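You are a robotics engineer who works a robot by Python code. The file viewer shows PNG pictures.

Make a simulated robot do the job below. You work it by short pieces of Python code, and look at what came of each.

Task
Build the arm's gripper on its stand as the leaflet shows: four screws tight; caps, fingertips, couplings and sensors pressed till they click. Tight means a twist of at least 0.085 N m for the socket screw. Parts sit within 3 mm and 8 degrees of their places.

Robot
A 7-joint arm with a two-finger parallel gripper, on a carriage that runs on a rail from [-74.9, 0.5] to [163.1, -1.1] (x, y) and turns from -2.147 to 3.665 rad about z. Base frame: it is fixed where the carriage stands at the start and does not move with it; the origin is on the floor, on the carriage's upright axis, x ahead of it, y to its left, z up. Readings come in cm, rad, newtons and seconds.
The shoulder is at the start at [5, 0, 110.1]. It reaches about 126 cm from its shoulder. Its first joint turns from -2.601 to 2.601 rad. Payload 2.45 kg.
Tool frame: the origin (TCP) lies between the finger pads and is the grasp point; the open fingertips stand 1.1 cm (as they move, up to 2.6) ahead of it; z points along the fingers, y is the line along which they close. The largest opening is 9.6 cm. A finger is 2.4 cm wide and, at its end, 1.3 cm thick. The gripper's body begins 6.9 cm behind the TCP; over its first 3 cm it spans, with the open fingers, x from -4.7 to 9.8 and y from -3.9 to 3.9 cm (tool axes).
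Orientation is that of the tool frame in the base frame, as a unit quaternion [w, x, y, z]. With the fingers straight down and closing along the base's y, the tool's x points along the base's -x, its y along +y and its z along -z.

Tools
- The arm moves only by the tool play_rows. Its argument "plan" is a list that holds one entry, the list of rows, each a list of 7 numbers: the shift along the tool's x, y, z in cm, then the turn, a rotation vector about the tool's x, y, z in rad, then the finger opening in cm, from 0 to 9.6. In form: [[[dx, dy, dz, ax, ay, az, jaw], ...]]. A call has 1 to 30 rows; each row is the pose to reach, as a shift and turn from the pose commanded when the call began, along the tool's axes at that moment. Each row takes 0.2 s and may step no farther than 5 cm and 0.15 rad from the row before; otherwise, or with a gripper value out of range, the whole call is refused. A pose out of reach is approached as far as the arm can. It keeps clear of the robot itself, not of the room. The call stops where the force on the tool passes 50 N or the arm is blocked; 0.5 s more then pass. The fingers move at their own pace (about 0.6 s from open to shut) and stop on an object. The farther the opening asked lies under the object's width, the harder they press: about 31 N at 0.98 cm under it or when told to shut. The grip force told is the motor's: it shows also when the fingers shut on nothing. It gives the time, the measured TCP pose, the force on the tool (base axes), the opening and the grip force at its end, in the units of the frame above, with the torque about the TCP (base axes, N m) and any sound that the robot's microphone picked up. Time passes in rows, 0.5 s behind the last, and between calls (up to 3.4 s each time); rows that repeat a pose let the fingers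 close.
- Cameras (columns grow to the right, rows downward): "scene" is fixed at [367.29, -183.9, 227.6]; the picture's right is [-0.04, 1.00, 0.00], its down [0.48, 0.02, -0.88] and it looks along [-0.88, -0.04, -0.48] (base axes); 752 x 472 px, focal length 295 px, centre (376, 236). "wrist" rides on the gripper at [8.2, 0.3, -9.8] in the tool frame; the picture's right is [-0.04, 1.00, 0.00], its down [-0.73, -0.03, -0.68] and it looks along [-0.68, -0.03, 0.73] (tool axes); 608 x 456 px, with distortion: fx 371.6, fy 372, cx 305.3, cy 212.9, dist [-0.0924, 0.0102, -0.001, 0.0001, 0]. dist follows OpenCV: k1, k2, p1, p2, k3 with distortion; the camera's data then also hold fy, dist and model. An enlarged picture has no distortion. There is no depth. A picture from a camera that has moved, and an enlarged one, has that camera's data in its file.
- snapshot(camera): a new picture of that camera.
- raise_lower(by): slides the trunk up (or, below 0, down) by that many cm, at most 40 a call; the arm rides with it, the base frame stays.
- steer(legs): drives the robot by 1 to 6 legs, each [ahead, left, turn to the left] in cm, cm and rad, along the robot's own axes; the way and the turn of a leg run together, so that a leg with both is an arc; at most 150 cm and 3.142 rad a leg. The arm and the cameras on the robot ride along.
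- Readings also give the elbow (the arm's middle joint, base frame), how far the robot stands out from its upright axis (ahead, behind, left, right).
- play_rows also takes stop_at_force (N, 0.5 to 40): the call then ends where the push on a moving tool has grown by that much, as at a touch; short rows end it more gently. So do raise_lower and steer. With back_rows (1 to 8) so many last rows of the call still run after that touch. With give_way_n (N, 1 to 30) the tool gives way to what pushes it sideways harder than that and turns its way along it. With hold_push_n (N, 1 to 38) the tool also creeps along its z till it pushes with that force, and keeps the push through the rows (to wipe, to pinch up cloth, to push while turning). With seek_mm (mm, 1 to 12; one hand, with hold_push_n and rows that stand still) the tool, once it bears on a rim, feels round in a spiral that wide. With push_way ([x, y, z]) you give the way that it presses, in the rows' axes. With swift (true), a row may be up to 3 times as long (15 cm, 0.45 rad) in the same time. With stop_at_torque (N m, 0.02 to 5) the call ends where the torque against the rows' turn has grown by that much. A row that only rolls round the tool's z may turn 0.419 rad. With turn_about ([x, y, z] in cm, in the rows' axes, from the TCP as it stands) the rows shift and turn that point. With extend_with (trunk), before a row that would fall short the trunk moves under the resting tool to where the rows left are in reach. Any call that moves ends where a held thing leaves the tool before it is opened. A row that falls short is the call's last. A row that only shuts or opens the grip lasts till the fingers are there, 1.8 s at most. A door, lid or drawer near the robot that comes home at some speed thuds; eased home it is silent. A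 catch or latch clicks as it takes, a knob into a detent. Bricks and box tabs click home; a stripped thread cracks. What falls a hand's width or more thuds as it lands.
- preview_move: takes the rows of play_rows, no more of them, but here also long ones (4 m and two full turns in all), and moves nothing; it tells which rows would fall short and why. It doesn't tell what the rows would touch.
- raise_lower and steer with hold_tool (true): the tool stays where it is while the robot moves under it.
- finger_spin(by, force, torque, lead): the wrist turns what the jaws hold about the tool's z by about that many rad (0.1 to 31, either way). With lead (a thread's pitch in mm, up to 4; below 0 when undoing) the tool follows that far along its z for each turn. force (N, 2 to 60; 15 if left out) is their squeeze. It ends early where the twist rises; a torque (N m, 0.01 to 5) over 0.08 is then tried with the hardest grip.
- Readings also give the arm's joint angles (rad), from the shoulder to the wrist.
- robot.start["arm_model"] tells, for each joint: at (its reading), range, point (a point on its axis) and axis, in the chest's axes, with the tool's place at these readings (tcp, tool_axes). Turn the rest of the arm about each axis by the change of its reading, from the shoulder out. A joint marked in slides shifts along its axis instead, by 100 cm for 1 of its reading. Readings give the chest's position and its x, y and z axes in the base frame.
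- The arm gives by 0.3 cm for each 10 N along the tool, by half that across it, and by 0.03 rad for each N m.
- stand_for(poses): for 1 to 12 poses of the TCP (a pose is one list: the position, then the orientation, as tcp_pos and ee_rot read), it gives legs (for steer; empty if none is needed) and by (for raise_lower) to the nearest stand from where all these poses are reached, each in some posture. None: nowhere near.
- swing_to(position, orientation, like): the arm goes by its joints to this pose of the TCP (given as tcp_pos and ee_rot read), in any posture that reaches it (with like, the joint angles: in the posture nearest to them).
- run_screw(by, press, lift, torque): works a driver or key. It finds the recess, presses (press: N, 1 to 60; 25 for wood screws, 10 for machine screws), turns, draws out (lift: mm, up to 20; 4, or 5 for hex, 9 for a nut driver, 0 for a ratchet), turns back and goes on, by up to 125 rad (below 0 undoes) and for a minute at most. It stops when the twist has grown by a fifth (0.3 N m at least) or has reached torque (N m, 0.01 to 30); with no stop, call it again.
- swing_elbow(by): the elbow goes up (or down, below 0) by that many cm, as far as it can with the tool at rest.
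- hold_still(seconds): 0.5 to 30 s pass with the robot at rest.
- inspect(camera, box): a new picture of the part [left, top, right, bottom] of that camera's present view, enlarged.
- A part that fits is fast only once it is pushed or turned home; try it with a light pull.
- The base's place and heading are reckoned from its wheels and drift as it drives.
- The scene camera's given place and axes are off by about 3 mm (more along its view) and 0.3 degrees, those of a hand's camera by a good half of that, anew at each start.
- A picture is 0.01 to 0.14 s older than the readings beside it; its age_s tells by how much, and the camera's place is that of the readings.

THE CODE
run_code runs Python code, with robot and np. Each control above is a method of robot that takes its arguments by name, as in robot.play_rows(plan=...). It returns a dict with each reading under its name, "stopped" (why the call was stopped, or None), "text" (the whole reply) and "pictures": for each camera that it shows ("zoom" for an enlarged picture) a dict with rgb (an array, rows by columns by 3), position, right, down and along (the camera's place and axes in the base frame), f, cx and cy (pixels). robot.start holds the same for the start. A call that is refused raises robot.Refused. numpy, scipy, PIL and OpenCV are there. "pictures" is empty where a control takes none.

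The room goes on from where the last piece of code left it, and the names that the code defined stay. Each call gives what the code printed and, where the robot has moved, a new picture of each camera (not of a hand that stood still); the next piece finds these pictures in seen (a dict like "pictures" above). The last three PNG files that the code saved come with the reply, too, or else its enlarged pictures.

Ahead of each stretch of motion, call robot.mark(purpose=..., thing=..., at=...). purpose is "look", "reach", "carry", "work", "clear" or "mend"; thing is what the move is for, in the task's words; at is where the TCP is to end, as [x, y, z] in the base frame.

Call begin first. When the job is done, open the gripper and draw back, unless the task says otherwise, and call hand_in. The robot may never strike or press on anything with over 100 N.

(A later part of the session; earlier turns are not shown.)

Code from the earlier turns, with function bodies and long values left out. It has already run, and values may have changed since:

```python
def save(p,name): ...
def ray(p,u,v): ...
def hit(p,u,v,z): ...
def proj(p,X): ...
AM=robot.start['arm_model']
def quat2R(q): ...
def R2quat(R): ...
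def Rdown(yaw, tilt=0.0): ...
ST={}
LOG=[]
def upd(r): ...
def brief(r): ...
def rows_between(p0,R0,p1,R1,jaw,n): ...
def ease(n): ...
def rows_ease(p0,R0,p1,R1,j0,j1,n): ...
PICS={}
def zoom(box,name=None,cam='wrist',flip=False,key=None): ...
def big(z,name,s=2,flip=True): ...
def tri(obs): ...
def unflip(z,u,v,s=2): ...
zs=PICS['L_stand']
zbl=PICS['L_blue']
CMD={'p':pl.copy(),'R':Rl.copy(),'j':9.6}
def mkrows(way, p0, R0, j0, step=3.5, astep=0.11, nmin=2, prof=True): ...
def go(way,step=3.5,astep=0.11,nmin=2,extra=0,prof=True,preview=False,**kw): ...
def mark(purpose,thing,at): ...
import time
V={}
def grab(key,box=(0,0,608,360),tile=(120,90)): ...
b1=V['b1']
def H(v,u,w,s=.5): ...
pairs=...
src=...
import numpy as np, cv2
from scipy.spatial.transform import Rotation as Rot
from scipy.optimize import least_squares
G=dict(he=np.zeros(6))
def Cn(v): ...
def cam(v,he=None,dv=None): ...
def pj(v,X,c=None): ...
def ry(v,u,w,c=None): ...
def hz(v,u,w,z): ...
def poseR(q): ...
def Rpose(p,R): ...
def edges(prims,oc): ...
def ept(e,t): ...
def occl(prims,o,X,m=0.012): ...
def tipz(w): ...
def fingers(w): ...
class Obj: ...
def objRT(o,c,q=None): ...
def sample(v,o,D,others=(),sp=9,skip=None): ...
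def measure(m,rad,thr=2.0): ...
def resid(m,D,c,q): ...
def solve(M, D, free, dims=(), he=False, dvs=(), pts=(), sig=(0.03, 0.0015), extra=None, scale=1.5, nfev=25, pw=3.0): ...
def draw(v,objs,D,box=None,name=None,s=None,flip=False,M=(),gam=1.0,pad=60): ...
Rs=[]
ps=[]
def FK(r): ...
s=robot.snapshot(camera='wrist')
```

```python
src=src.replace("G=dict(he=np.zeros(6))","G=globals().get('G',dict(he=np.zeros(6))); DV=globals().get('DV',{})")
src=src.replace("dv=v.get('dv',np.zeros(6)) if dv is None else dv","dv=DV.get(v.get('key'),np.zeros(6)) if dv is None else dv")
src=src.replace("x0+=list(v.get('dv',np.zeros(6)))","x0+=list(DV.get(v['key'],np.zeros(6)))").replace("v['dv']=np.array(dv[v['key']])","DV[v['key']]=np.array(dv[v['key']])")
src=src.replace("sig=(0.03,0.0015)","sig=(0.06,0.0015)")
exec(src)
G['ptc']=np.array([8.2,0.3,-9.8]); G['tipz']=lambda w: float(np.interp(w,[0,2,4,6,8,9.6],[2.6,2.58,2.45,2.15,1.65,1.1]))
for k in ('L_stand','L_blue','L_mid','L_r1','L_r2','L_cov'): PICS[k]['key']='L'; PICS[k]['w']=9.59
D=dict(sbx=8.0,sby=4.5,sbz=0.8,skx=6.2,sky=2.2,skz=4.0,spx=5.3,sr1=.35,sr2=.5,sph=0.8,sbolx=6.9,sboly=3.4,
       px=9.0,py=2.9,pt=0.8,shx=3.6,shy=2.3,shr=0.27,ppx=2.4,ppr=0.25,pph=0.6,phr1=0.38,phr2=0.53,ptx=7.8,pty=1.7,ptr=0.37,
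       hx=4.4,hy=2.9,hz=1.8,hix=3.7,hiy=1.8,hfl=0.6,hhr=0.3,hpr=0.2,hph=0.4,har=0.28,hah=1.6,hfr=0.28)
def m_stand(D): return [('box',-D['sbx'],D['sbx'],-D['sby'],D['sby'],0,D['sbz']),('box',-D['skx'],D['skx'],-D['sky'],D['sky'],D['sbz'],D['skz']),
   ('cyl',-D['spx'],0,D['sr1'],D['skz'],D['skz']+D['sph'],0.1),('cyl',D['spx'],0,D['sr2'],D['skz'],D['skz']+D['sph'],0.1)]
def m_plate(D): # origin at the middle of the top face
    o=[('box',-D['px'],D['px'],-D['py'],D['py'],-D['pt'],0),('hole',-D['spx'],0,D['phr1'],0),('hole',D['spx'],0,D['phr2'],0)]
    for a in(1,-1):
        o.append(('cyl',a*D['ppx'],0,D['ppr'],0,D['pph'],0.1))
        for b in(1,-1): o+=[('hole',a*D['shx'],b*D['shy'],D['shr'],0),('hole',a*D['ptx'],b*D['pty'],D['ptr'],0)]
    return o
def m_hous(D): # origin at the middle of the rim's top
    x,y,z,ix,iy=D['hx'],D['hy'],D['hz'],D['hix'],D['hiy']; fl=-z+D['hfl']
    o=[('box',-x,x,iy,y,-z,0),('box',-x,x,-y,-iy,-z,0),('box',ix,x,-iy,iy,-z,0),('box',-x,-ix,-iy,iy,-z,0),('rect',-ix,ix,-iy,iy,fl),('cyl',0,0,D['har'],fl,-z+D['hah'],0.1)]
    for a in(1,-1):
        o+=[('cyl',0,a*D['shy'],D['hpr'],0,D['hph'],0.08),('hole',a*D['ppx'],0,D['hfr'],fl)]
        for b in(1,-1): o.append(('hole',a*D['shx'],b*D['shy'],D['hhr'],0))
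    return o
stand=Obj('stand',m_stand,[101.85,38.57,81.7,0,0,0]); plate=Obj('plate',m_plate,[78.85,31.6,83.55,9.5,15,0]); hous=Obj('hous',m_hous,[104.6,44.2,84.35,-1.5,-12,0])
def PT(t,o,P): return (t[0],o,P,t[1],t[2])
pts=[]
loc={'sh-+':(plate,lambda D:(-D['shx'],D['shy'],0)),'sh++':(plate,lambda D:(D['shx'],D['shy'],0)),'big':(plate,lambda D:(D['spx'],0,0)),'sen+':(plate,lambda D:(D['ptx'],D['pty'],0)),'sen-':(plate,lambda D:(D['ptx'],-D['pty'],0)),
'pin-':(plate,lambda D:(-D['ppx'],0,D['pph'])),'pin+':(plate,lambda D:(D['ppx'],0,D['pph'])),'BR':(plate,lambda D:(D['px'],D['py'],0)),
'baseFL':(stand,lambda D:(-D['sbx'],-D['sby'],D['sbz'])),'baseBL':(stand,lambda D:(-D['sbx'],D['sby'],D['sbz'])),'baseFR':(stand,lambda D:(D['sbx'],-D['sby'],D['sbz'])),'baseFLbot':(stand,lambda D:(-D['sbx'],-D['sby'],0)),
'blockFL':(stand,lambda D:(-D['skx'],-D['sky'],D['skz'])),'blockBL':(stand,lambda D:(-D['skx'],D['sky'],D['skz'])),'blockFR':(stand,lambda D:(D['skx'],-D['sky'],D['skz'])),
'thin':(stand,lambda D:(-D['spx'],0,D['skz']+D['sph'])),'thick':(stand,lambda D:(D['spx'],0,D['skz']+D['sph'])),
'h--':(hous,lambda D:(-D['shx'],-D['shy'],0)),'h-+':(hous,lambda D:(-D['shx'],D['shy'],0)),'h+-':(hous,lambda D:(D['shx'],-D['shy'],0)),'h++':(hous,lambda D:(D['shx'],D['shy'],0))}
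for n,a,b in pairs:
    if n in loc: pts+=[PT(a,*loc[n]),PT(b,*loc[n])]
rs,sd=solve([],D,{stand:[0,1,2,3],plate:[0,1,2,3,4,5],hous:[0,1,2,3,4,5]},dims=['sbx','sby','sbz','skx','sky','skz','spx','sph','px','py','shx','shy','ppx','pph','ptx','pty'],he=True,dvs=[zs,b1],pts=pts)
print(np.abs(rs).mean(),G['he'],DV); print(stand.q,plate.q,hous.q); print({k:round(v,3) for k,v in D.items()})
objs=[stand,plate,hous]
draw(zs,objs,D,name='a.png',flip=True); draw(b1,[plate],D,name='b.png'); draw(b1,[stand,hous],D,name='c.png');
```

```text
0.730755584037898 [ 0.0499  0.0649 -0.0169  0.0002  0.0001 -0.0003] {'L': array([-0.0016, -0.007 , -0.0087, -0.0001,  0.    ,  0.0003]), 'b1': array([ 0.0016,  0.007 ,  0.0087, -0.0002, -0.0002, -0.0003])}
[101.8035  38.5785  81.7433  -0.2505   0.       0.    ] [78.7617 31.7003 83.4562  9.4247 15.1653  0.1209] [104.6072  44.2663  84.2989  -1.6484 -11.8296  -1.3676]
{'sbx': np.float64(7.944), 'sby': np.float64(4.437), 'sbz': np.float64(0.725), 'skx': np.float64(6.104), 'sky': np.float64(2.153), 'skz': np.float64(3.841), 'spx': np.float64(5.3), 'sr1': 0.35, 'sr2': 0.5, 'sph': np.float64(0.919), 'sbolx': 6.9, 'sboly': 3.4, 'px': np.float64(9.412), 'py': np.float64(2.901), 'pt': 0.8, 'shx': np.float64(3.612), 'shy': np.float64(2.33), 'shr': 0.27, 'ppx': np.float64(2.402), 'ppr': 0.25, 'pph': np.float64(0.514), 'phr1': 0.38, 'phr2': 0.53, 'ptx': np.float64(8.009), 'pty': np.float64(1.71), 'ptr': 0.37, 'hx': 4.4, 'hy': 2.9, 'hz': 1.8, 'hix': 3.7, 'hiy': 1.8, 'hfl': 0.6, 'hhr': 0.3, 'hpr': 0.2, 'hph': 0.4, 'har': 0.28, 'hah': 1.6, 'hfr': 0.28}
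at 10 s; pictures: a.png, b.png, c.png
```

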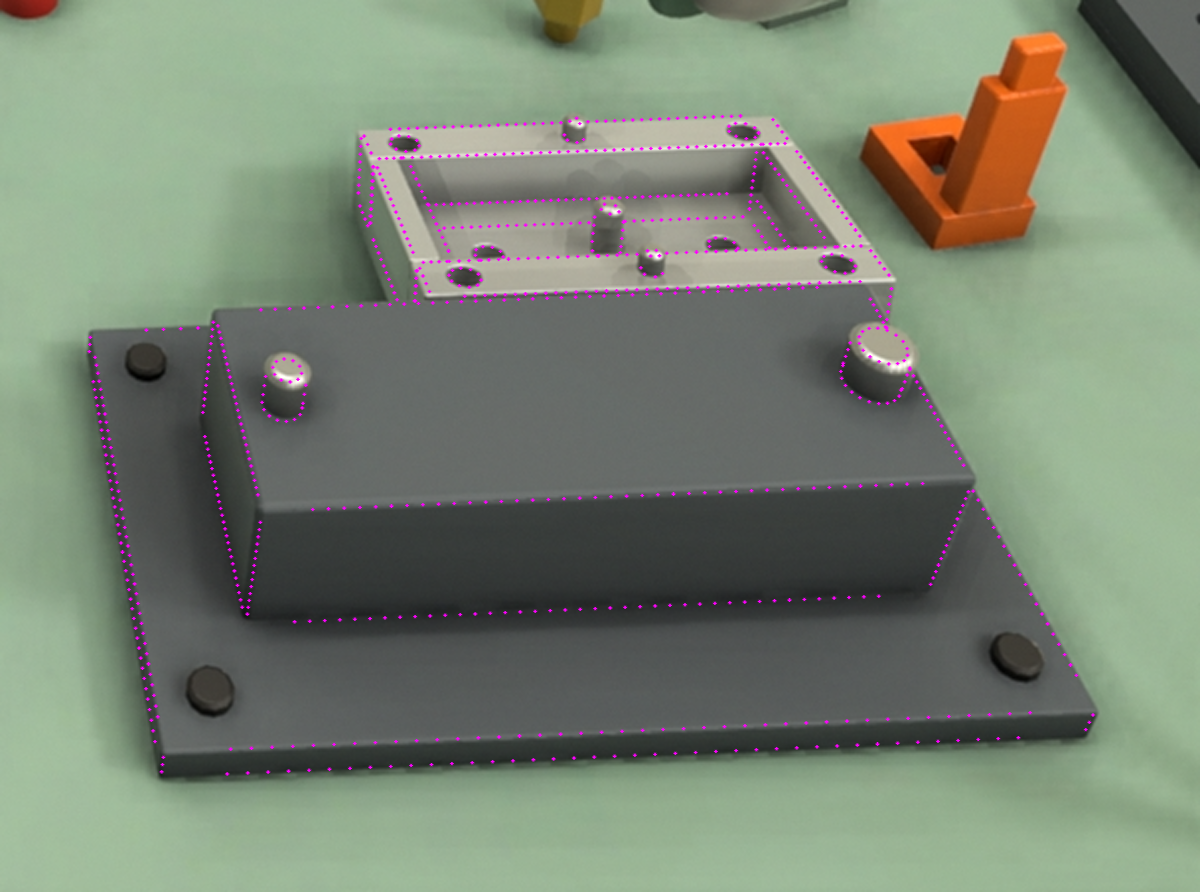

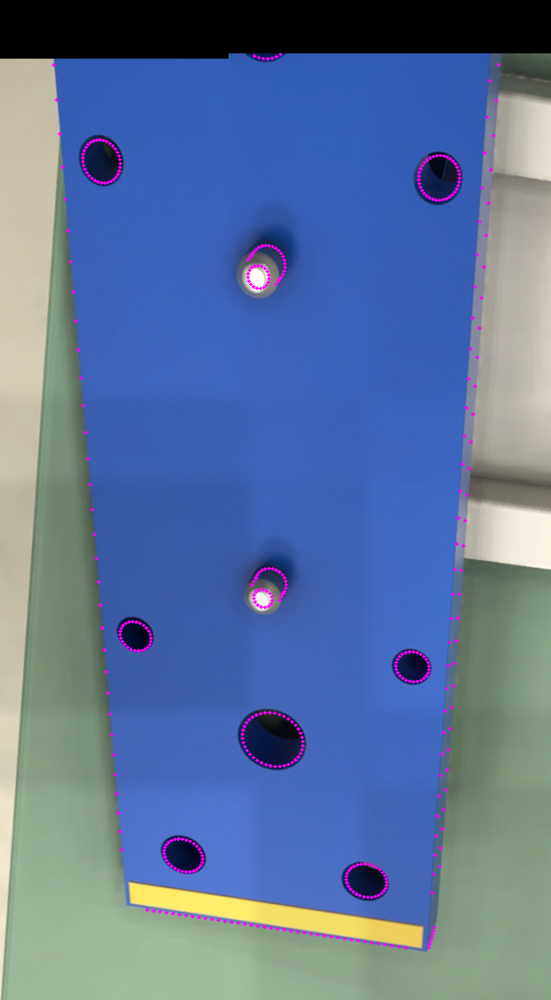

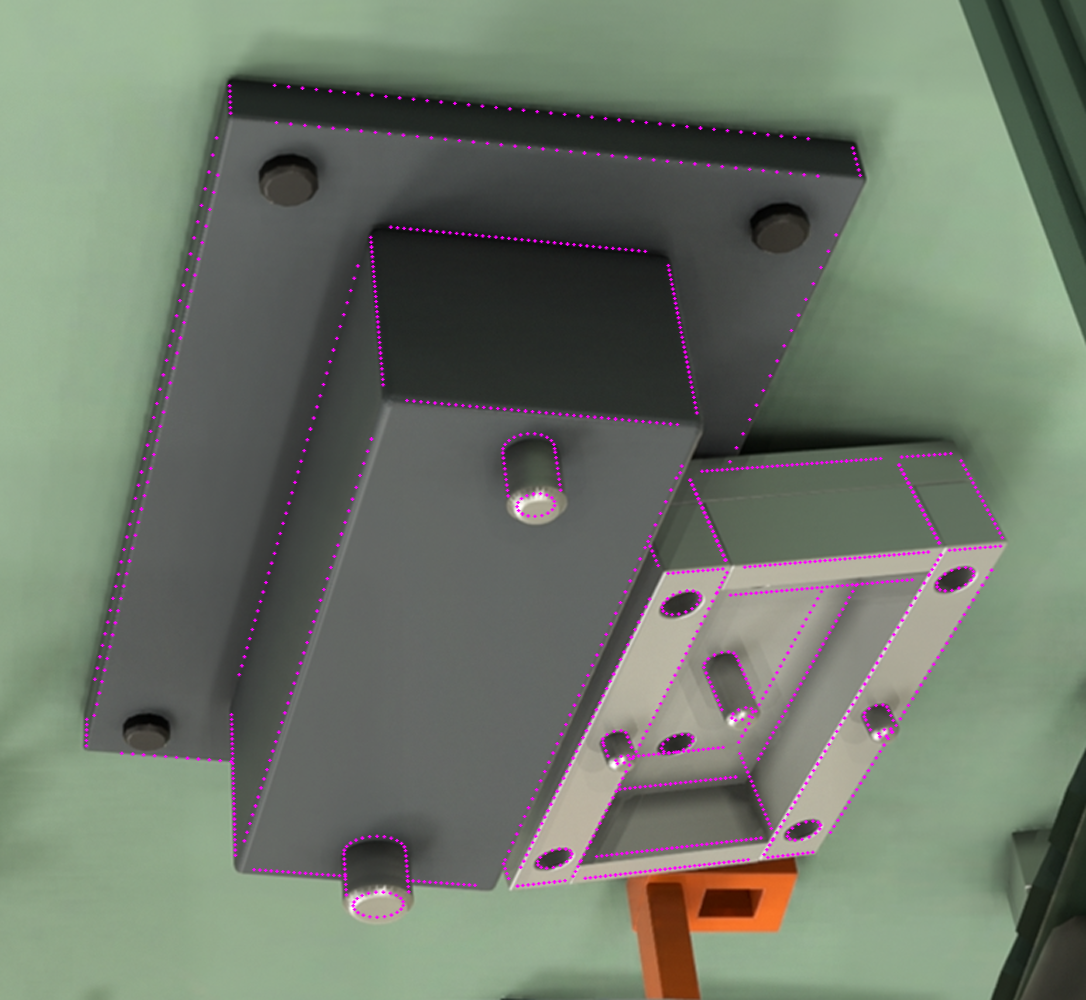

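```python
def m_hous(D):
    x,y,z,ix,iy=D['hx'],D['hy'],D['hz'],D['hix'],D['hiy']; fl=-z+D['hfl']
    o=[('box',-x,x,iy,y,fl,0),('box',-x,x,-y,-iy,fl,0),('box',ix,x,-iy,iy,fl,0),('box',-x,-ix,-iy,iy,fl,0),('box',-x,x,-y,y,-z,fl),('cyl',0,0,D['har'],fl,fl+D['hah'],0.1)]
    for a in(1,-1):
        o+=[('cyl',0,a*D['shy'],D['hpr'],0,D['hph'],0.08),('hole',a*D['ppx'],0,D['hfr'],fl)]
        for b in(1,-1): o.append(('hole',a*D['shx'],b*D['shy'],D['hhr'],0))
    return o
hous.model=m_hous
D.update(hz=1.95,hfl=0.75,hah=1.0,shr=0.31,phr1=0.43,phr2=0.58,ptr=0.42,ppr=0.28,sr1=.38,sr2=.53,hpr=.22,har=.3,hhr=.32,hfr=.33)
def fit(views,objs,free,rads=(8,5,3),others=None,skip=None,verbose=True,**kw):
    for rad in rads:
        M=[]
        for v in views:
            for o in objs:
                m=sample(v,o,D,others if others is not None else objs,skip=skip)
                if m is not None and len(m['u'])>2:
                    m=measure(m,rad)
                    if len(m['u'])>2: M.append(m)
        rs,sd=solve(M,D,free,**kw)
    if verbose:
        for m,r in zip(M,rs): print('  ',m['v'].get('key'),m['o'].name,len(r),'med|r|=%.2f'%np.median(abs(r)),'in=%.2f'%np.mean(abs(r)<1.5))
        for o in free: print(o.name,o.q)
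    return M,sd
def pd(ks): print({k:round(float(D[k]),3) for k in ks})
dims=['sbx','sby','sbz','skx','sky','skz','spx','sph','sr1','sr2','px','py','pt','shx','shy','shr','ppx','pph','ppr','phr1','phr2','ptx','pty','ptr','hx','hy','hz','hix','hiy','hfl','hhr','hpr','hph','har','hah','hfr']
t0=time.time()
M,sd=fit([zs,zbl,b1],objs,{stand:[0,1,2,3],plate:[0,1,2,3,4,5],hous:[0,1,2,3,4,5]},rads=(6,4,3),dims=dims,he=True,dvs=[zs,b1],nfev=10)
pd(dims); print(G['he'],DV,time.time()-t0)
zf1=zoom([70,130,230,290],key='f1'); big(zf1,'a.png',flip=False)
zf2=zoom([390,120,550,280],key='f2'); big(zf2,'b.png',flip=False)
draw(b1,[stand,hous],D,name='c.png');
```

```text
L stand 327 med|r|=0.54 in=0.92
   L hous 208 med|r|=0.24 in=0.96
   L plate 123 med|r|=0.25 in=0.97
   b1 stand 422 med|r|=0.53 in=0.97
   b1 plate 299 med|r|=0.11 in=0.99
   b1 hous 351 med|r|=0.23 in=0.96
stand [101.7859  38.5926  81.7584  -0.2335   0.       0.    ]
plate [78.7506 31.6886 83.5437  9.4354 16.0081  0.1566]
hous [104.5415  44.2166  84.3807  -1.8157 -12.0034  -1.306 ]
{'sbx': 7.961, 'sby': 4.48, 'sbz': 0.74, 'skx': 6.128, 'sky': 2.173, 'skz': 3.925, 'spx': 5.291, 'sph': 0.962, 'sr1': 0.376, 'sr2': 0.545, 'px': 9.317, 'py': 2.892, 'pt': 0.996, 'shx': 3.59, 'shy': 2.323, 'shr': 0.314, 'ppx': 2.396, 'pph': 0.559, 'ppr': 0.293, 'phr1': 0.429, 'phr2': 0.59, 'ptx': 7.991, 'pty': 1.697, 'ptr': 0.418, 'hx': 4.499, 'hy': 2.895, 'hz': 1.972, 'hix': 3.895, 'hiy': 1.772, 'hfl': 0.788, 'hhr': 0.306, 'hpr': 0.198, 'hph': 0.372, 'har': 0.284, 'hah': 0.944, 'hfr': 0.298}
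[ 0.0121  0.0452 -0.0088 -0.0006  0.     -0.0005] {'L': array([-0.0024, -0.0037, -0.0036, -0.0002, -0.0003,  0.0002]), 'b1': array([ 0.0024,  0.0037,  0.0036,  0.0003, -0.0001, -0.0002])} 20.64668893814087
at 10 s; pictures: a.png, b.png, c.png
```

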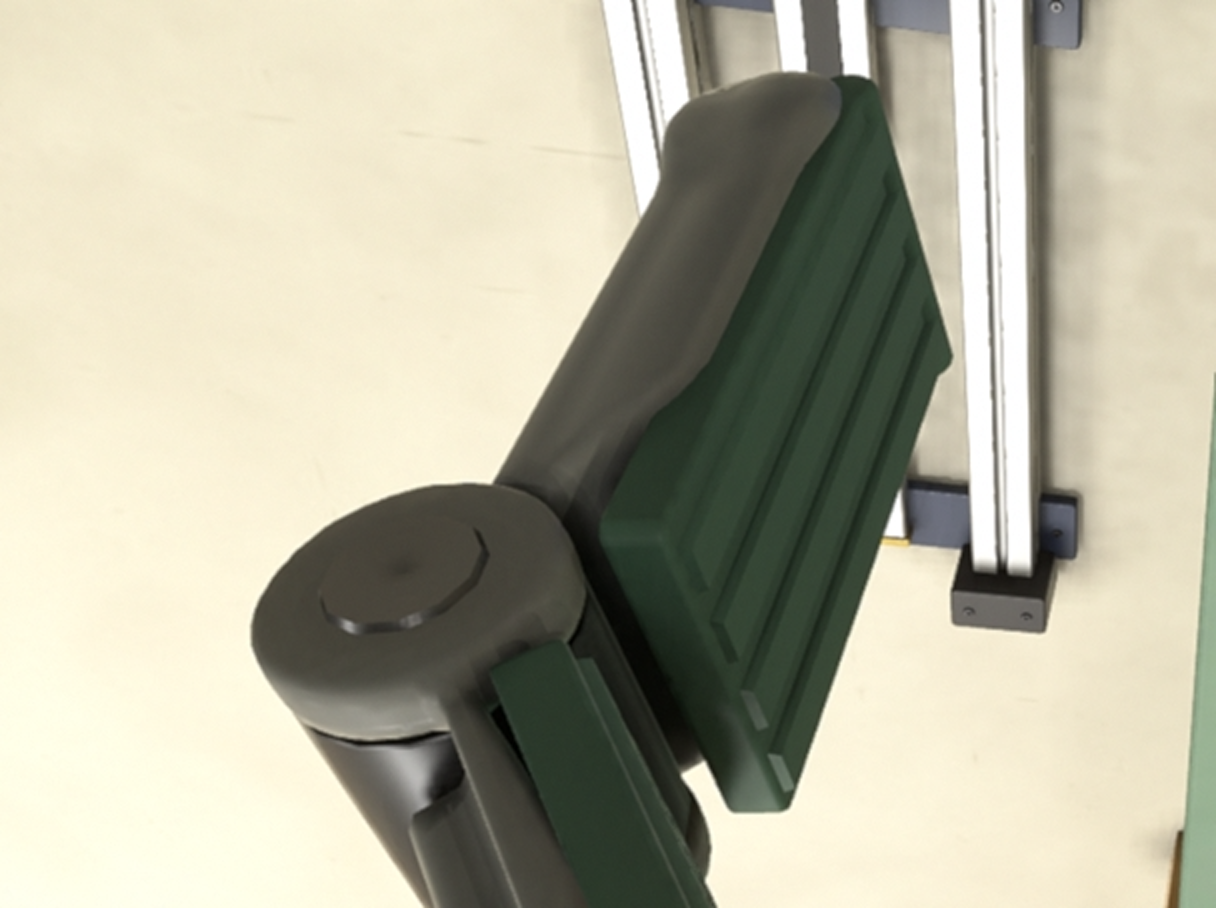

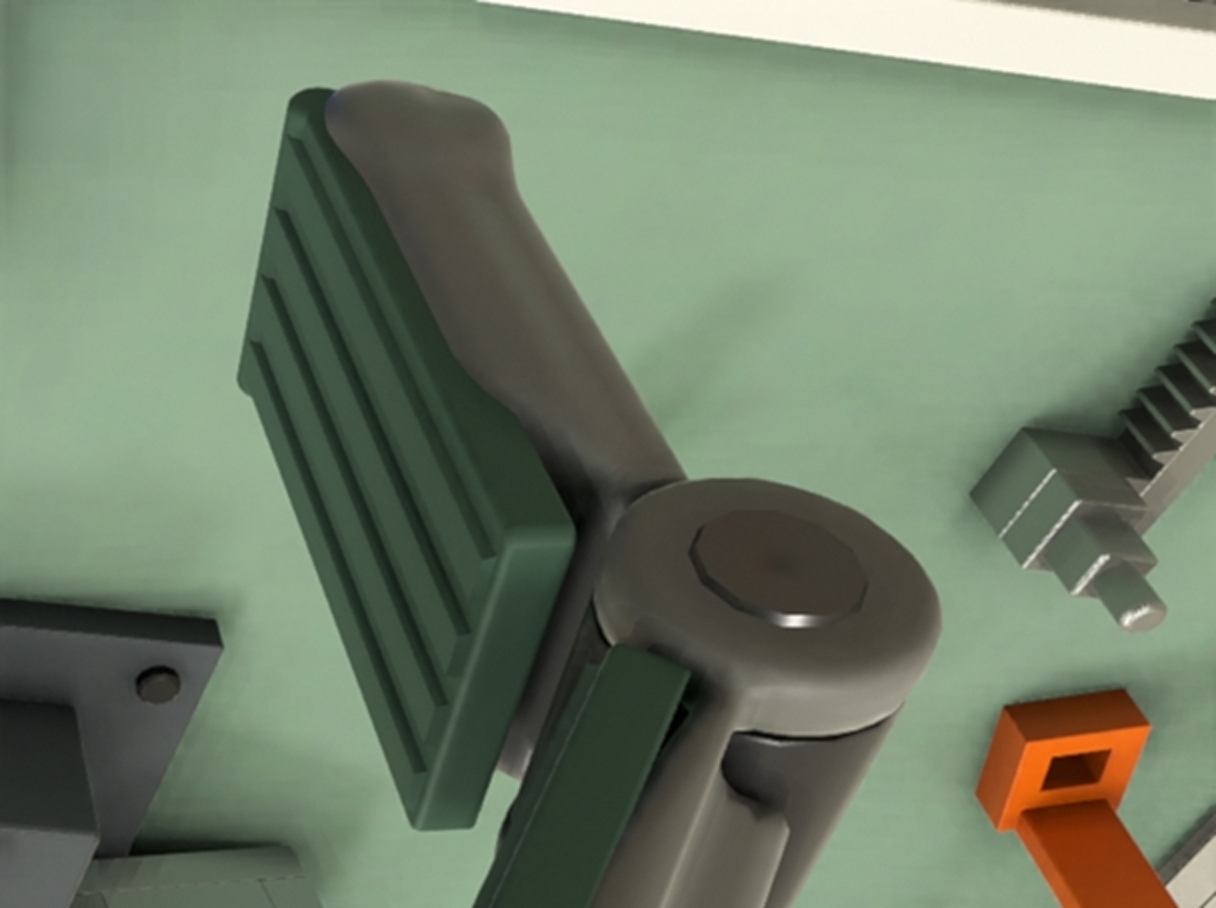

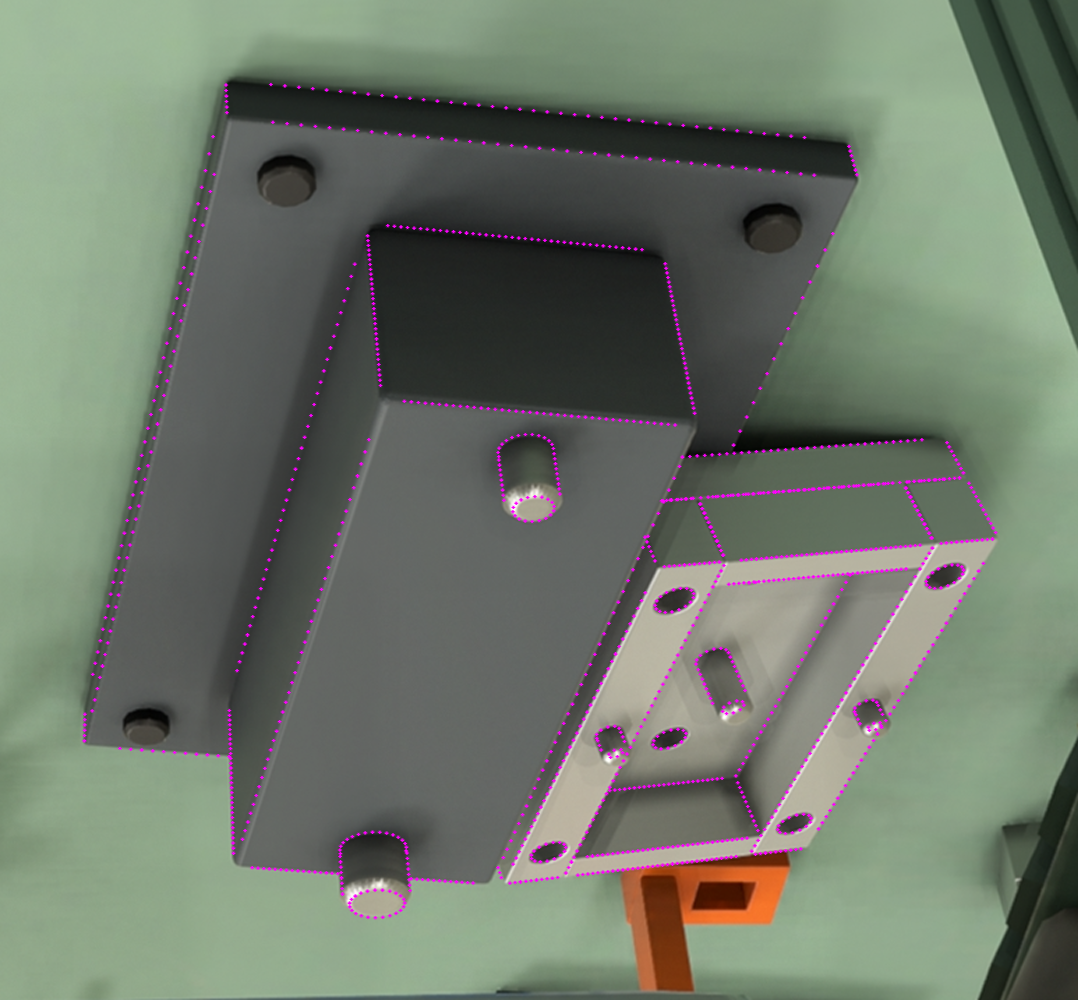

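```python
def toolray(v,u,w):
    c=cam(v); o,d=ry(v,u,w,c); return c[3].T@(o-c[2]), c[3].T@d
def S2(z,u,v,s=2): return (z,(u+.5)/s-.5,(v+.5)/s-.5)
def mirror(a,b,Y=None):
    o1,d1=toolray(*a); o2,d2=toolray(*b)
    if Y is not None: return o1+d1*(-Y-o1[1])/d1[1], o2+d2*(Y-o2[1])/d2[1]
    o1=o1*[1,-1,1]; d1=d1*[1,-1,1]
for n,a,b in [('near tip',(872,76),(290,90)),('far tip',(955,360),(235,385)),('near base',(662,522),(510,535)),('far base',(788,812),(417,828))]:
    print(n,*mirror(S2(zf1,*a),S2(zf2,*b),8.01/2))
for X in (1.2,1.4,1.6):
  o,d=toolray(*S2(zf1,403,570)); o2,d2=toolray(*S2(zf2,780,566)); print(o+d*(X-o[0])/d[0],o2+d2*(X-o2[0])/d2[0])
# start picture (open 9.59)
s0=robot.start['pictures']['wrist']
for uv in [(166,152),(185,204),(443,143),(431,195)]:
    o,d=ray(s0,*uv); Rt=Cn(s0)@G['Rtc'].T; d=Rt.T@d; o=G['ptc']; Y=np.sign(d[1])*4.795; print(o+d*(Y-o[1])/d[1])
# white rest and table edge
for n,t in [('rail1 top',H(b1,640,57)),('rail1 top in',H(b1,640,103)),('rail2 top in',H(b1,640,288)),('rail2 out',H(b1,640,322))]: print(n,hz(*t,83.1))
print('edge',hz(*H(b1,378,200),81.72),hz(*H(b1,340,700),81.72))
```

```text
near tip [ 1.1562 -4.005   1.9113] [1.3404 4.005  1.6233]
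far tip [-1.3519 -4.005   1.9702] [-1.0821  4.005   1.6191]
near base [ 1.3693 -4.005  -2.5835] [ 1.5862  4.005  -2.8462]
far base [-0.942  -4.005  -2.5957] [-0.5636  4.005  -2.8733]
[ 1.2    -5.3361 -2.6981] [ 1.2     5.4398 -2.7163]
[ 1.4    -5.174  -2.9009] [ 1.4     5.2945 -2.9186]
[ 1.6    -5.012  -3.1037] [ 1.6     5.1492 -3.1209]
[ 1.3556 -4.795   0.9439]
[-1.143  -4.795   1.0593]
[1.2082 4.795  1.1351]
[-1.1123  4.795   1.1058]
rail1 top [73.9746 34.3105 83.1   ]
rail1 top in [74.9431 34.5637 83.1   ]
rail2 top in [79.5201 35.76   83.1   ]
rail2 out [80.5046 36.0173 83.1   ]
edge [78.6251 28.3632 81.72  ] [99.6343 28.1596 81.72  ]
at 10 s; pictures: none, as the robot has not moved
```

```python
PIV=[(S2(zf1,403,570),S2(zf2,780,566),8.01)]
def tr(z,u,w,h):
    d=Rot.from_rotvec(h[3:]).as_matrix()@G['Rtc']@np.array([(u-z['cx'])/z['f'],(w-z['cy'])/z['f'],1.]); return G['ptc']+h[:3],d
def pivots(a,b,h,X=1.4):
    o,d=tr(*a,h); o2,d2=tr(*b,h); return o+d*(X-o[0])/d[0],o2+d2*(X-o2[0])/d2[0]
def ex_mirror(Q,DD,h):
    out=[]
    for a,b,w in PIV:
        A,B=pivots(a,b,h); out+=[(A[1]+B[1])/0.02,(A[2]-B[2])/0.02]
    return out
def tipz_f(w): return 2.6-(4.65-np.sqrt(4.65**2-(w/2-1.35)**2))
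G['tipz']=tipz_f
M,sd=fit([zs,zbl,b1],objs,{stand:[0,1,2,3],plate:[0,1,2,3,4,5],hous:[0,1,2,3,4,5]},rads=(3,),dims=dims,he=True,dvs=[zs,b1],nfev=10,extra=ex_mirror)
print(G['he'],DV,pivots(*PIV[0][:2],G['he']))
def setest(v):
    c=cam(v); print('est-cmd',c[2]-CMD['p'],Rot.from_matrix(c[3]@CMD['R'].T).as_rotvec()); CMD['p']=c[2].copy(); CMD['R']=c[3].copy()
setest(b1)
FL=np.diag([-1.,1,-1])
Rp=poseR(plate.q); n=Rp[:,2]; Rg=Rp@FL; pg=plate.q[:3]+n*(tipz(5.8)-0.62); print(pg,tipz(5.8))
go([(pg+n*3.5,Rg,6.9),(pg,Rg,6.9)],preview=True)
r=go([(pg+n*3.5,Rg,6.9)],step=3,astep=0.07)
```

```text
L stand 327 med|r|=0.54 in=0.93
   L hous 202 med|r|=0.23 in=0.96
   L plate 122 med|r|=0.25 in=0.97
   b1 stand 421 med|r|=0.53 in=0.97
   b1 plate 299 med|r|=0.11 in=0.99
   b1 hous 353 med|r|=0.25 in=0.96
stand [101.8262  38.5866  81.7688  -0.159    0.       0.    ]
plate [78.7835 31.6481 83.551   9.5062 16.0149  0.136 ]
hous [104.5799  44.2196  84.3911  -1.779  -11.9743  -1.3136]
[ 0.0136 -0.0262 -0.0458 -0.0005  0.0002 -0.0017] {'L': array([-0.0184, -0.0219, -0.0032, -0.0003, -0.    ,  0.0004]), 'b1': array([ 0.0184,  0.0219,  0.0033,  0.0003, -0.0002, -0.0001])} (array([ 1.4   , -5.2346, -2.9412]), array([ 1.4   ,  5.2368, -2.9457]))
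est-cmd [-0.0302  0.217   0.1557] [ 0.0027 -0.0038  0.0015]
[78.8655 31.1824 85.1985] 2.3340620433565946
4 every row is in reach
t=11.5 p=[79.24, 30.26, 88.56] yaw=-170.32 z=[-0.0543  0.2678 -0.962 ] F=[-0.1, 0.1, -0.4] T=[0.01, 0.02, 0.05] w=6.84 g=0.1 stop=None q= [-0.56, 1.555, 0.005, 0.002, 0.262, -1.464, 0.368] ["joints allow a turn about the tool's z of: [0.0, 0.0]"]
   err [ 0.2071  0.0286 -0.0027] [-0.004   0.0059  0.0031]
at 11 s; pictures: scene, wrist
```

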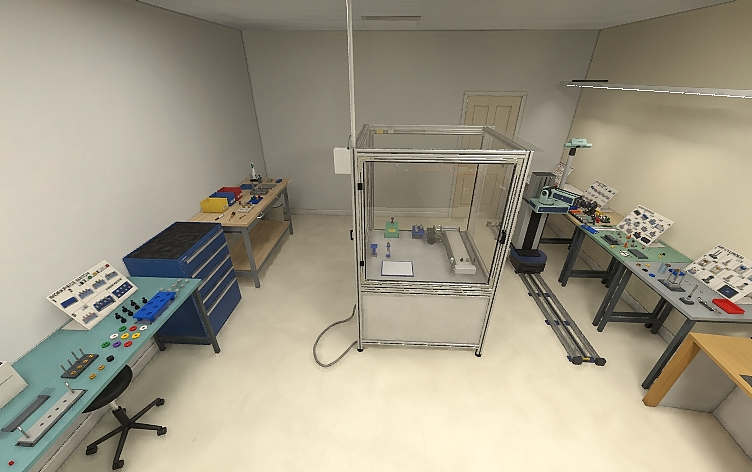

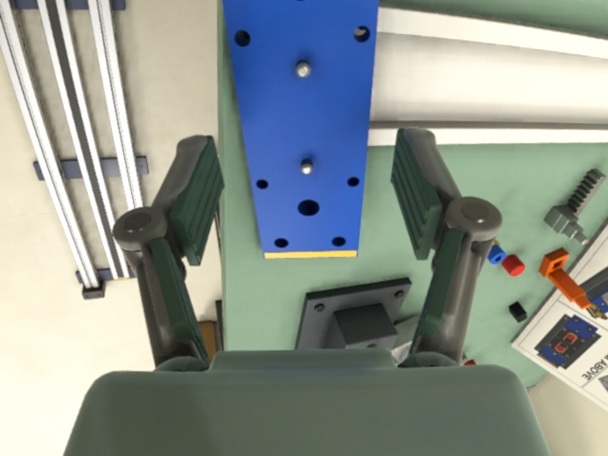

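```python
v=grab('b2',(100,0,510,350),tile=(152,114))
M,sd=fit([v],[plate,stand],{},rads=(25,12,5,3),dvs=[v],others=objs)
print(DV['b2']); c=cam(v); print(c[2],ST['p'],FK(ST['r'])[0]); print('plate in tool',Rpose(c[3].T@(plate.q[:3]-c[2]),FL@c[3].T@poseR(plate.q)))
draw(v,[plate,stand],D,box=(0,0,9999,9999),name='a.png',s=0.75);
```

```text
b2 12 tiles (1479, 1762, 3) 19.0 s
   b2 plate 293 med|r|=0.20 in=0.99
   b2 stand 238 med|r|=0.47 in=0.97
[-0.0556  0.0439 -0.078   0.0001  0.002  -0.0014]
[79.1658 30.3178 88.5169] [79.24 30.26 88.56] [79.0868 30.1406 88.4718]
plate in tool [ 0.0943 -0.0308  5.1542 -0.1975  0.1904 -0.5707]
at 11 s; pictures: a.png
```

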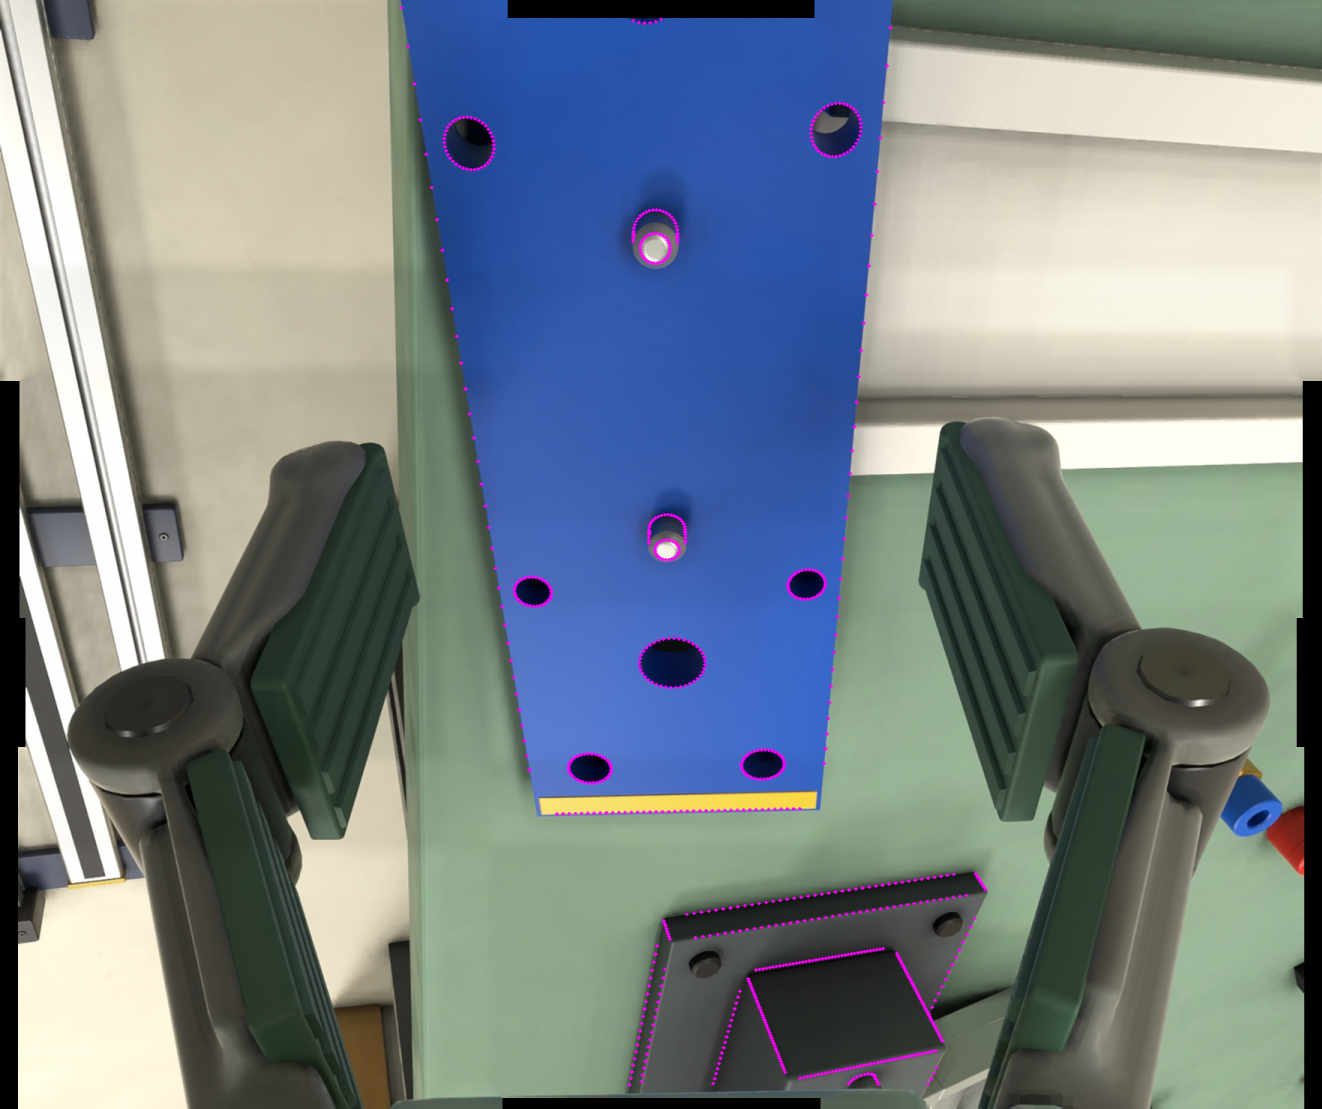

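```python
D['px']=9.4
PIV.append((H(v,149,705,.75),H(v,1184,671,.75),6.84))
for X in (1.2,1.4,1.6): print(X,[pivots(a,b,G['he'],X) for a,b,w in PIV])
setest(v)
r=go([(pg,Rg,6.8)],step=1.2,stop_at_force=6)
if r['stopped'] is None:
    r=go([(pg,Rg,4.6)],nmin=1,extra=1)
```

```text
1.2 [(array([ 1.2   , -5.3963, -2.7386]), array([ 1.2   ,  5.3825, -2.7431])), (array([ 1.2   , -4.7553, -2.4002]), array([ 1.2   ,  4.7689, -2.3455]))]
1.4 [(array([ 1.4   , -5.2346, -2.9412]), array([ 1.4   ,  5.2368, -2.9457])), (array([ 1.4   , -4.6119, -2.6125]), array([ 1.4   ,  4.6407, -2.5594]))]
1.6 [(array([ 1.6   , -5.0729, -3.1439]), array([ 1.6   ,  5.0911, -3.1482])), (array([ 1.6   , -4.4685, -2.8249]), array([ 1.6   ,  4.5125, -2.7733]))]
est-cmd [ 0.1329  0.0864 -0.0458] [-0.0047  0.008   0.0061]
t=13.5 p=[78.8, 30.94, 85.21] yaw=-170.72 z=[-0.0456  0.2687 -0.9622] F=[0.1, 1.4, 0.4] T=[0.01, 0.03, 0.0] w=6.84 g=0.1 stop=None q= [-0.581, 1.484, 0.007, 0.003, 0.257, -1.379, 0.375] ["joints allow a turn about the tool's z of: [2.618, -3.316]"]
   err [-0.0655 -0.2424  0.0115] [-0.0034 -0.0012 -0.0039]
t=14.2 p=[78.94, 30.86, 85.19] yaw=-170.72 z=[-0.0451  0.2627 -0.9638] F=[0.9, -2.3, 3.1] T=[-0.1, 0.02, -0.01] w=5.78 g=31.4 stop=None q= [-0.581, 1.485, 0.005, 0.003, 0.255, -1.382, 0.377] ['mean force: [0.57, -1.99, 2.09]', "joints allow a turn about the tool's z of: [2.618, -3.316]"]
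   err [ 0.0745 -0.3224 -0.0085] [-0.0096 -0.0017 -0.004 ]
at 14 s; pictures: scene, wrist
```

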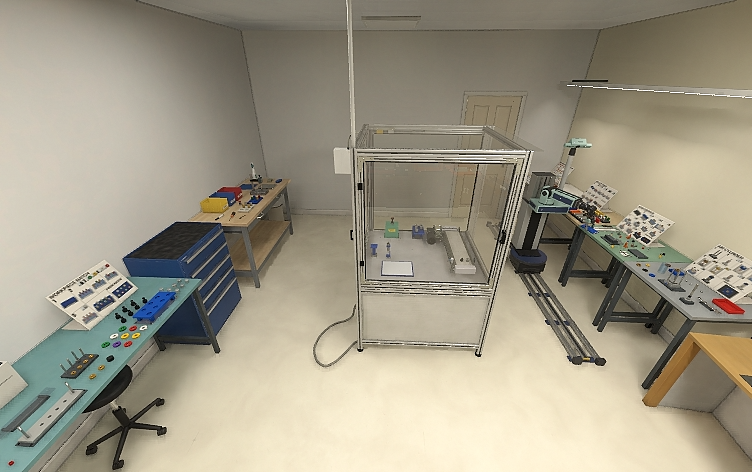

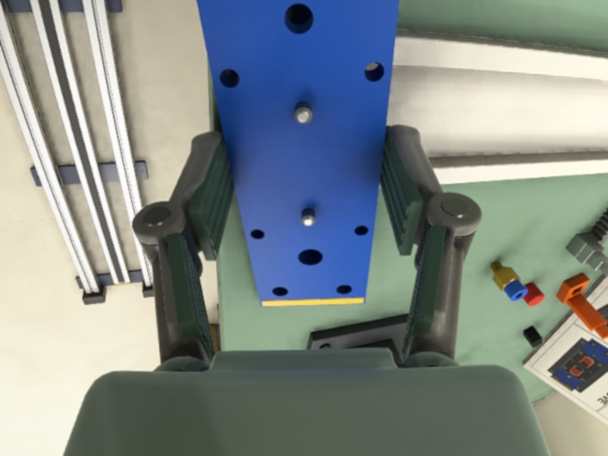

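```python
v=grab('b3',(120,0,500,350),tile=(152,114))
M,sd=fit([v],[stand],{},rads=(20,10,4),dvs=[v],others=objs)
c=cam(v); print(c[2],ST['p'])
ph=Obj('plateH',m_plate,Rpose(c[3].T@(plate.q[:3]-c[2]),c[3].T@poseR(plate.q)),hand=True); print(ph.q)
M,sd=fit([v],[ph],{ph:[0,1,2,3,4,5]},rads=(30,12,5,3))
draw(v,[ph,stand],D,box=(0,0,9999,9999),name='a.png',s=0.75);
```

```text
b3 12 tiles (1474, 1628, 3) 19.7 s
   b3 stand 111 med|r|=0.27 in=0.97
[78.8202 30.9583 85.1664] [78.94 30.86 85.19]
[  -0.0771    0.2256    1.7407  179.9943 -179.6235   -0.1473]
   b3 plateH 339 med|r|=0.56 in=0.97
plateH [  -0.0861   -0.0049    1.772   179.8592 -180.4364   -0.1159]
at 14 s; pictures: a.png
```

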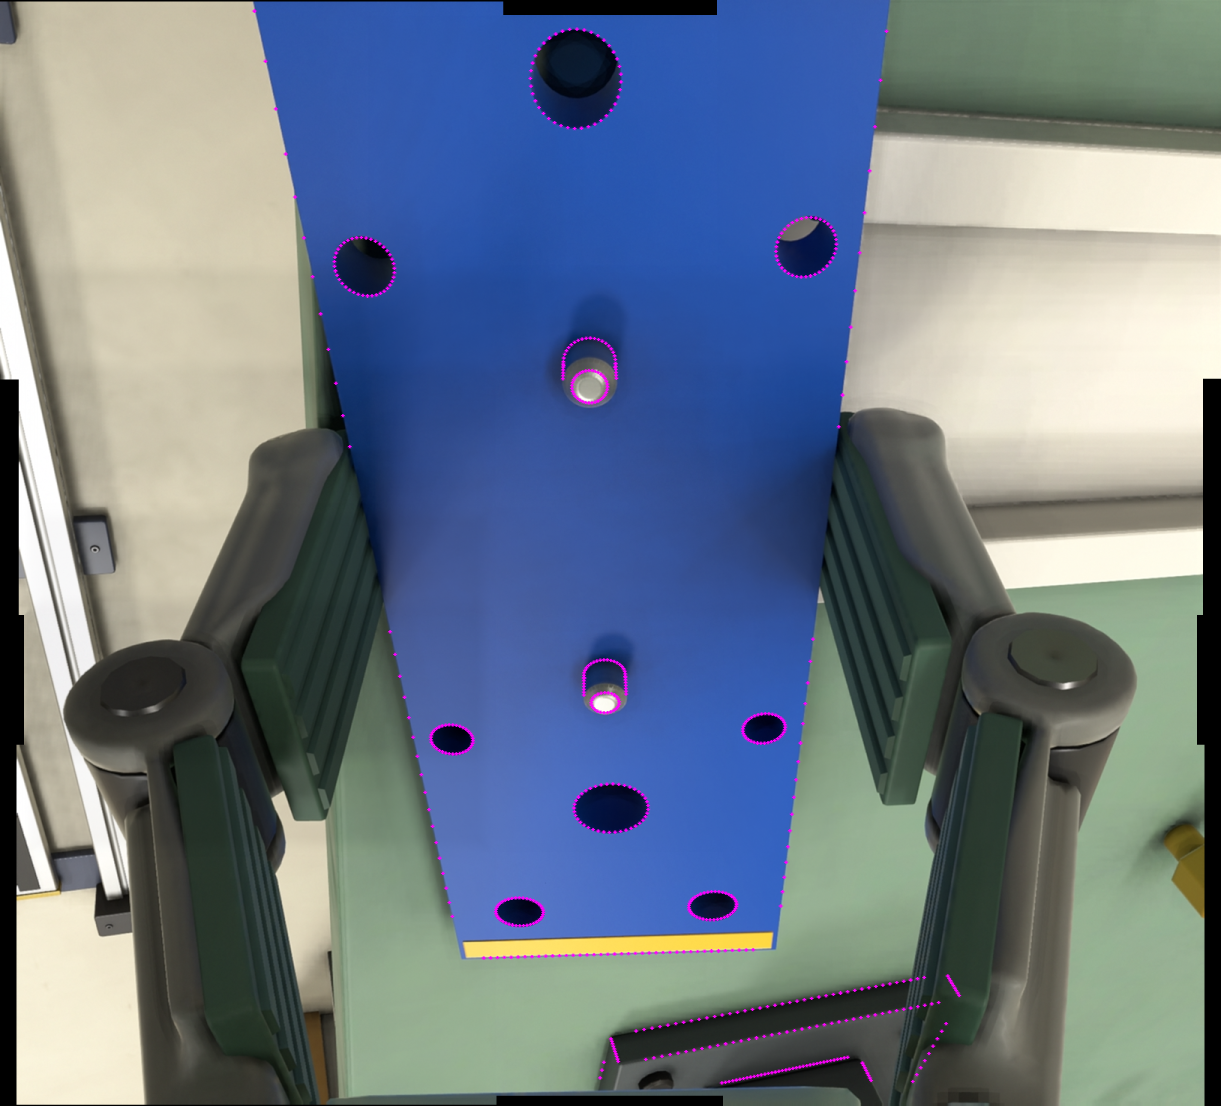

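```python
PIV.append((H(v,143,686,.75),H(v,1054,657,.75),5.78)); print(pivots(*PIV[-1][:2],G['he'],1.65))
setest(v)
def toolfor(h,pt,Rt):
    R=Rt@poseR(h.q).T; return np.array(pt,float)-R@h.q[:3],R
def SP(x,y,z): return stand.q[:3]+poseR(stand.q)@np.array([x,y,z],float)
def SR(yaw=0): return poseR([0,0,0,stand.q[3]+yaw,0,0])
UP=np.array([0,0,1.])
pt,Rt=toolfor(ph,SP(0,0,4.96),SR()); print(pt)
mark('carry','blue base plate',pt)
p0=CMD['p'].copy()
r=go([(p0+[0.15,0,2.6],CMD['R']),(np.array([85,33.5,91.2]),Rt),(pt+UP*2.0,Rt)],step=2.6,astep=0.08)
```

```text
(array([ 1.65  , -3.9567, -2.6854]), array([ 1.65  ,  3.9983, -2.6549]))
est-cmd [-0.0453 -0.2241 -0.0321] [-0.0061 -0.0035 -0.0008]
[101.7365  38.5785  88.5007]
t=17.2 p=[101.79, 38.38, 90.64] yaw=179.65 z=[ 0.004   0.016  -0.9999] F=[-0.9, -0.4, -2.5] T=[0.01, -0.02, -0.01] w=5.78 g=31.2 stop=None q= [-0.565, 1.6, 0.133, 0.129, 0.01, -1.587, 0.564] ["joints allow a turn about the tool's z of: [2.443, -3.491]"]
   err [ 0.0535 -0.1985  0.1393] [ 0.0084 -0.002  -0.0008]
at 17 s; pictures: scene, wrist
```

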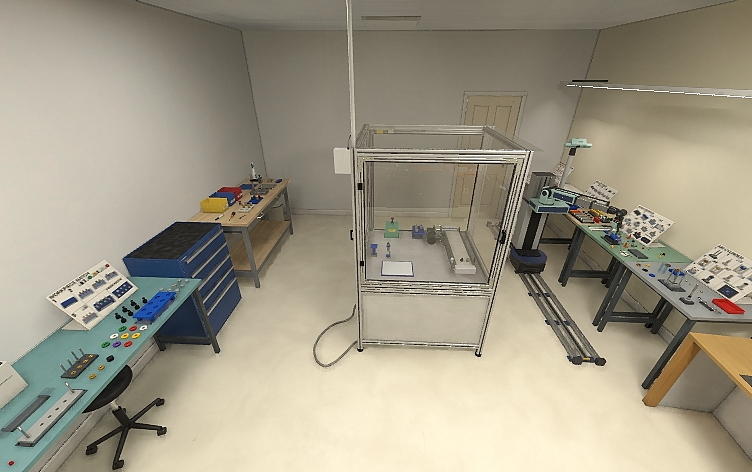

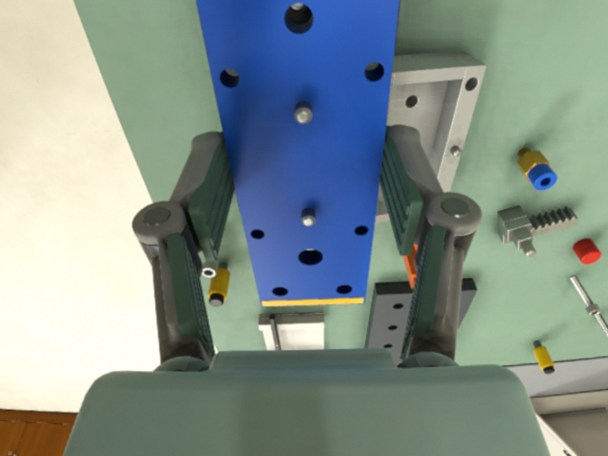

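```python
v=grab('p1',(180,0,608,350),tile=(152,114))
M,sd=fit([v],[ph],{ph:[0,1,2,3,4,5]},rads=(8,4,3))
M,sd=fit([v],[hous],{},rads=(30,15,6,3),dvs=[v],others=[ph,stand,hous])
c=cam(v); print(DV['p1'],sd,c[2],ST['p'],FK(ST['r'])[0])
def inworld(h,v):
    c=cam(v); return Rpose(c[2]+c[3]@h.q[:3],c[3]@poseR(h.q))
print(inworld(ph,v),SP(0,0,4.96),stand.q[3])
draw(v,[ph,hous,stand],D,box=(0,0,9999,9999),name='a.png',s=0.7);
```

```text
p1 12 tiles (1550, 1871, 3) 17.9 s
   p1 plateH 339 med|r|=0.54 in=0.94
plateH [  -0.0797   -0.0047    1.7632  179.8398 -180.4837   -0.1722]
   p1 hous 260 med|r|=0.67 in=0.90
[-0.1765  0.2357  0.0571  0.0016  0.0011  0.0005] [0.0161 0.0148 0.0288 0.0014 0.0013 0.0012] [101.7735  38.5967  90.542 ] [101.79  38.38  90.64] [102.0248  38.3097  90.6185]
[101.8659  38.6203  88.7796  -0.1078   0.4467  -0.2405] [101.8262  38.5866  86.7288] -0.15899285845197111
at 17 s; pictures: a.png
```

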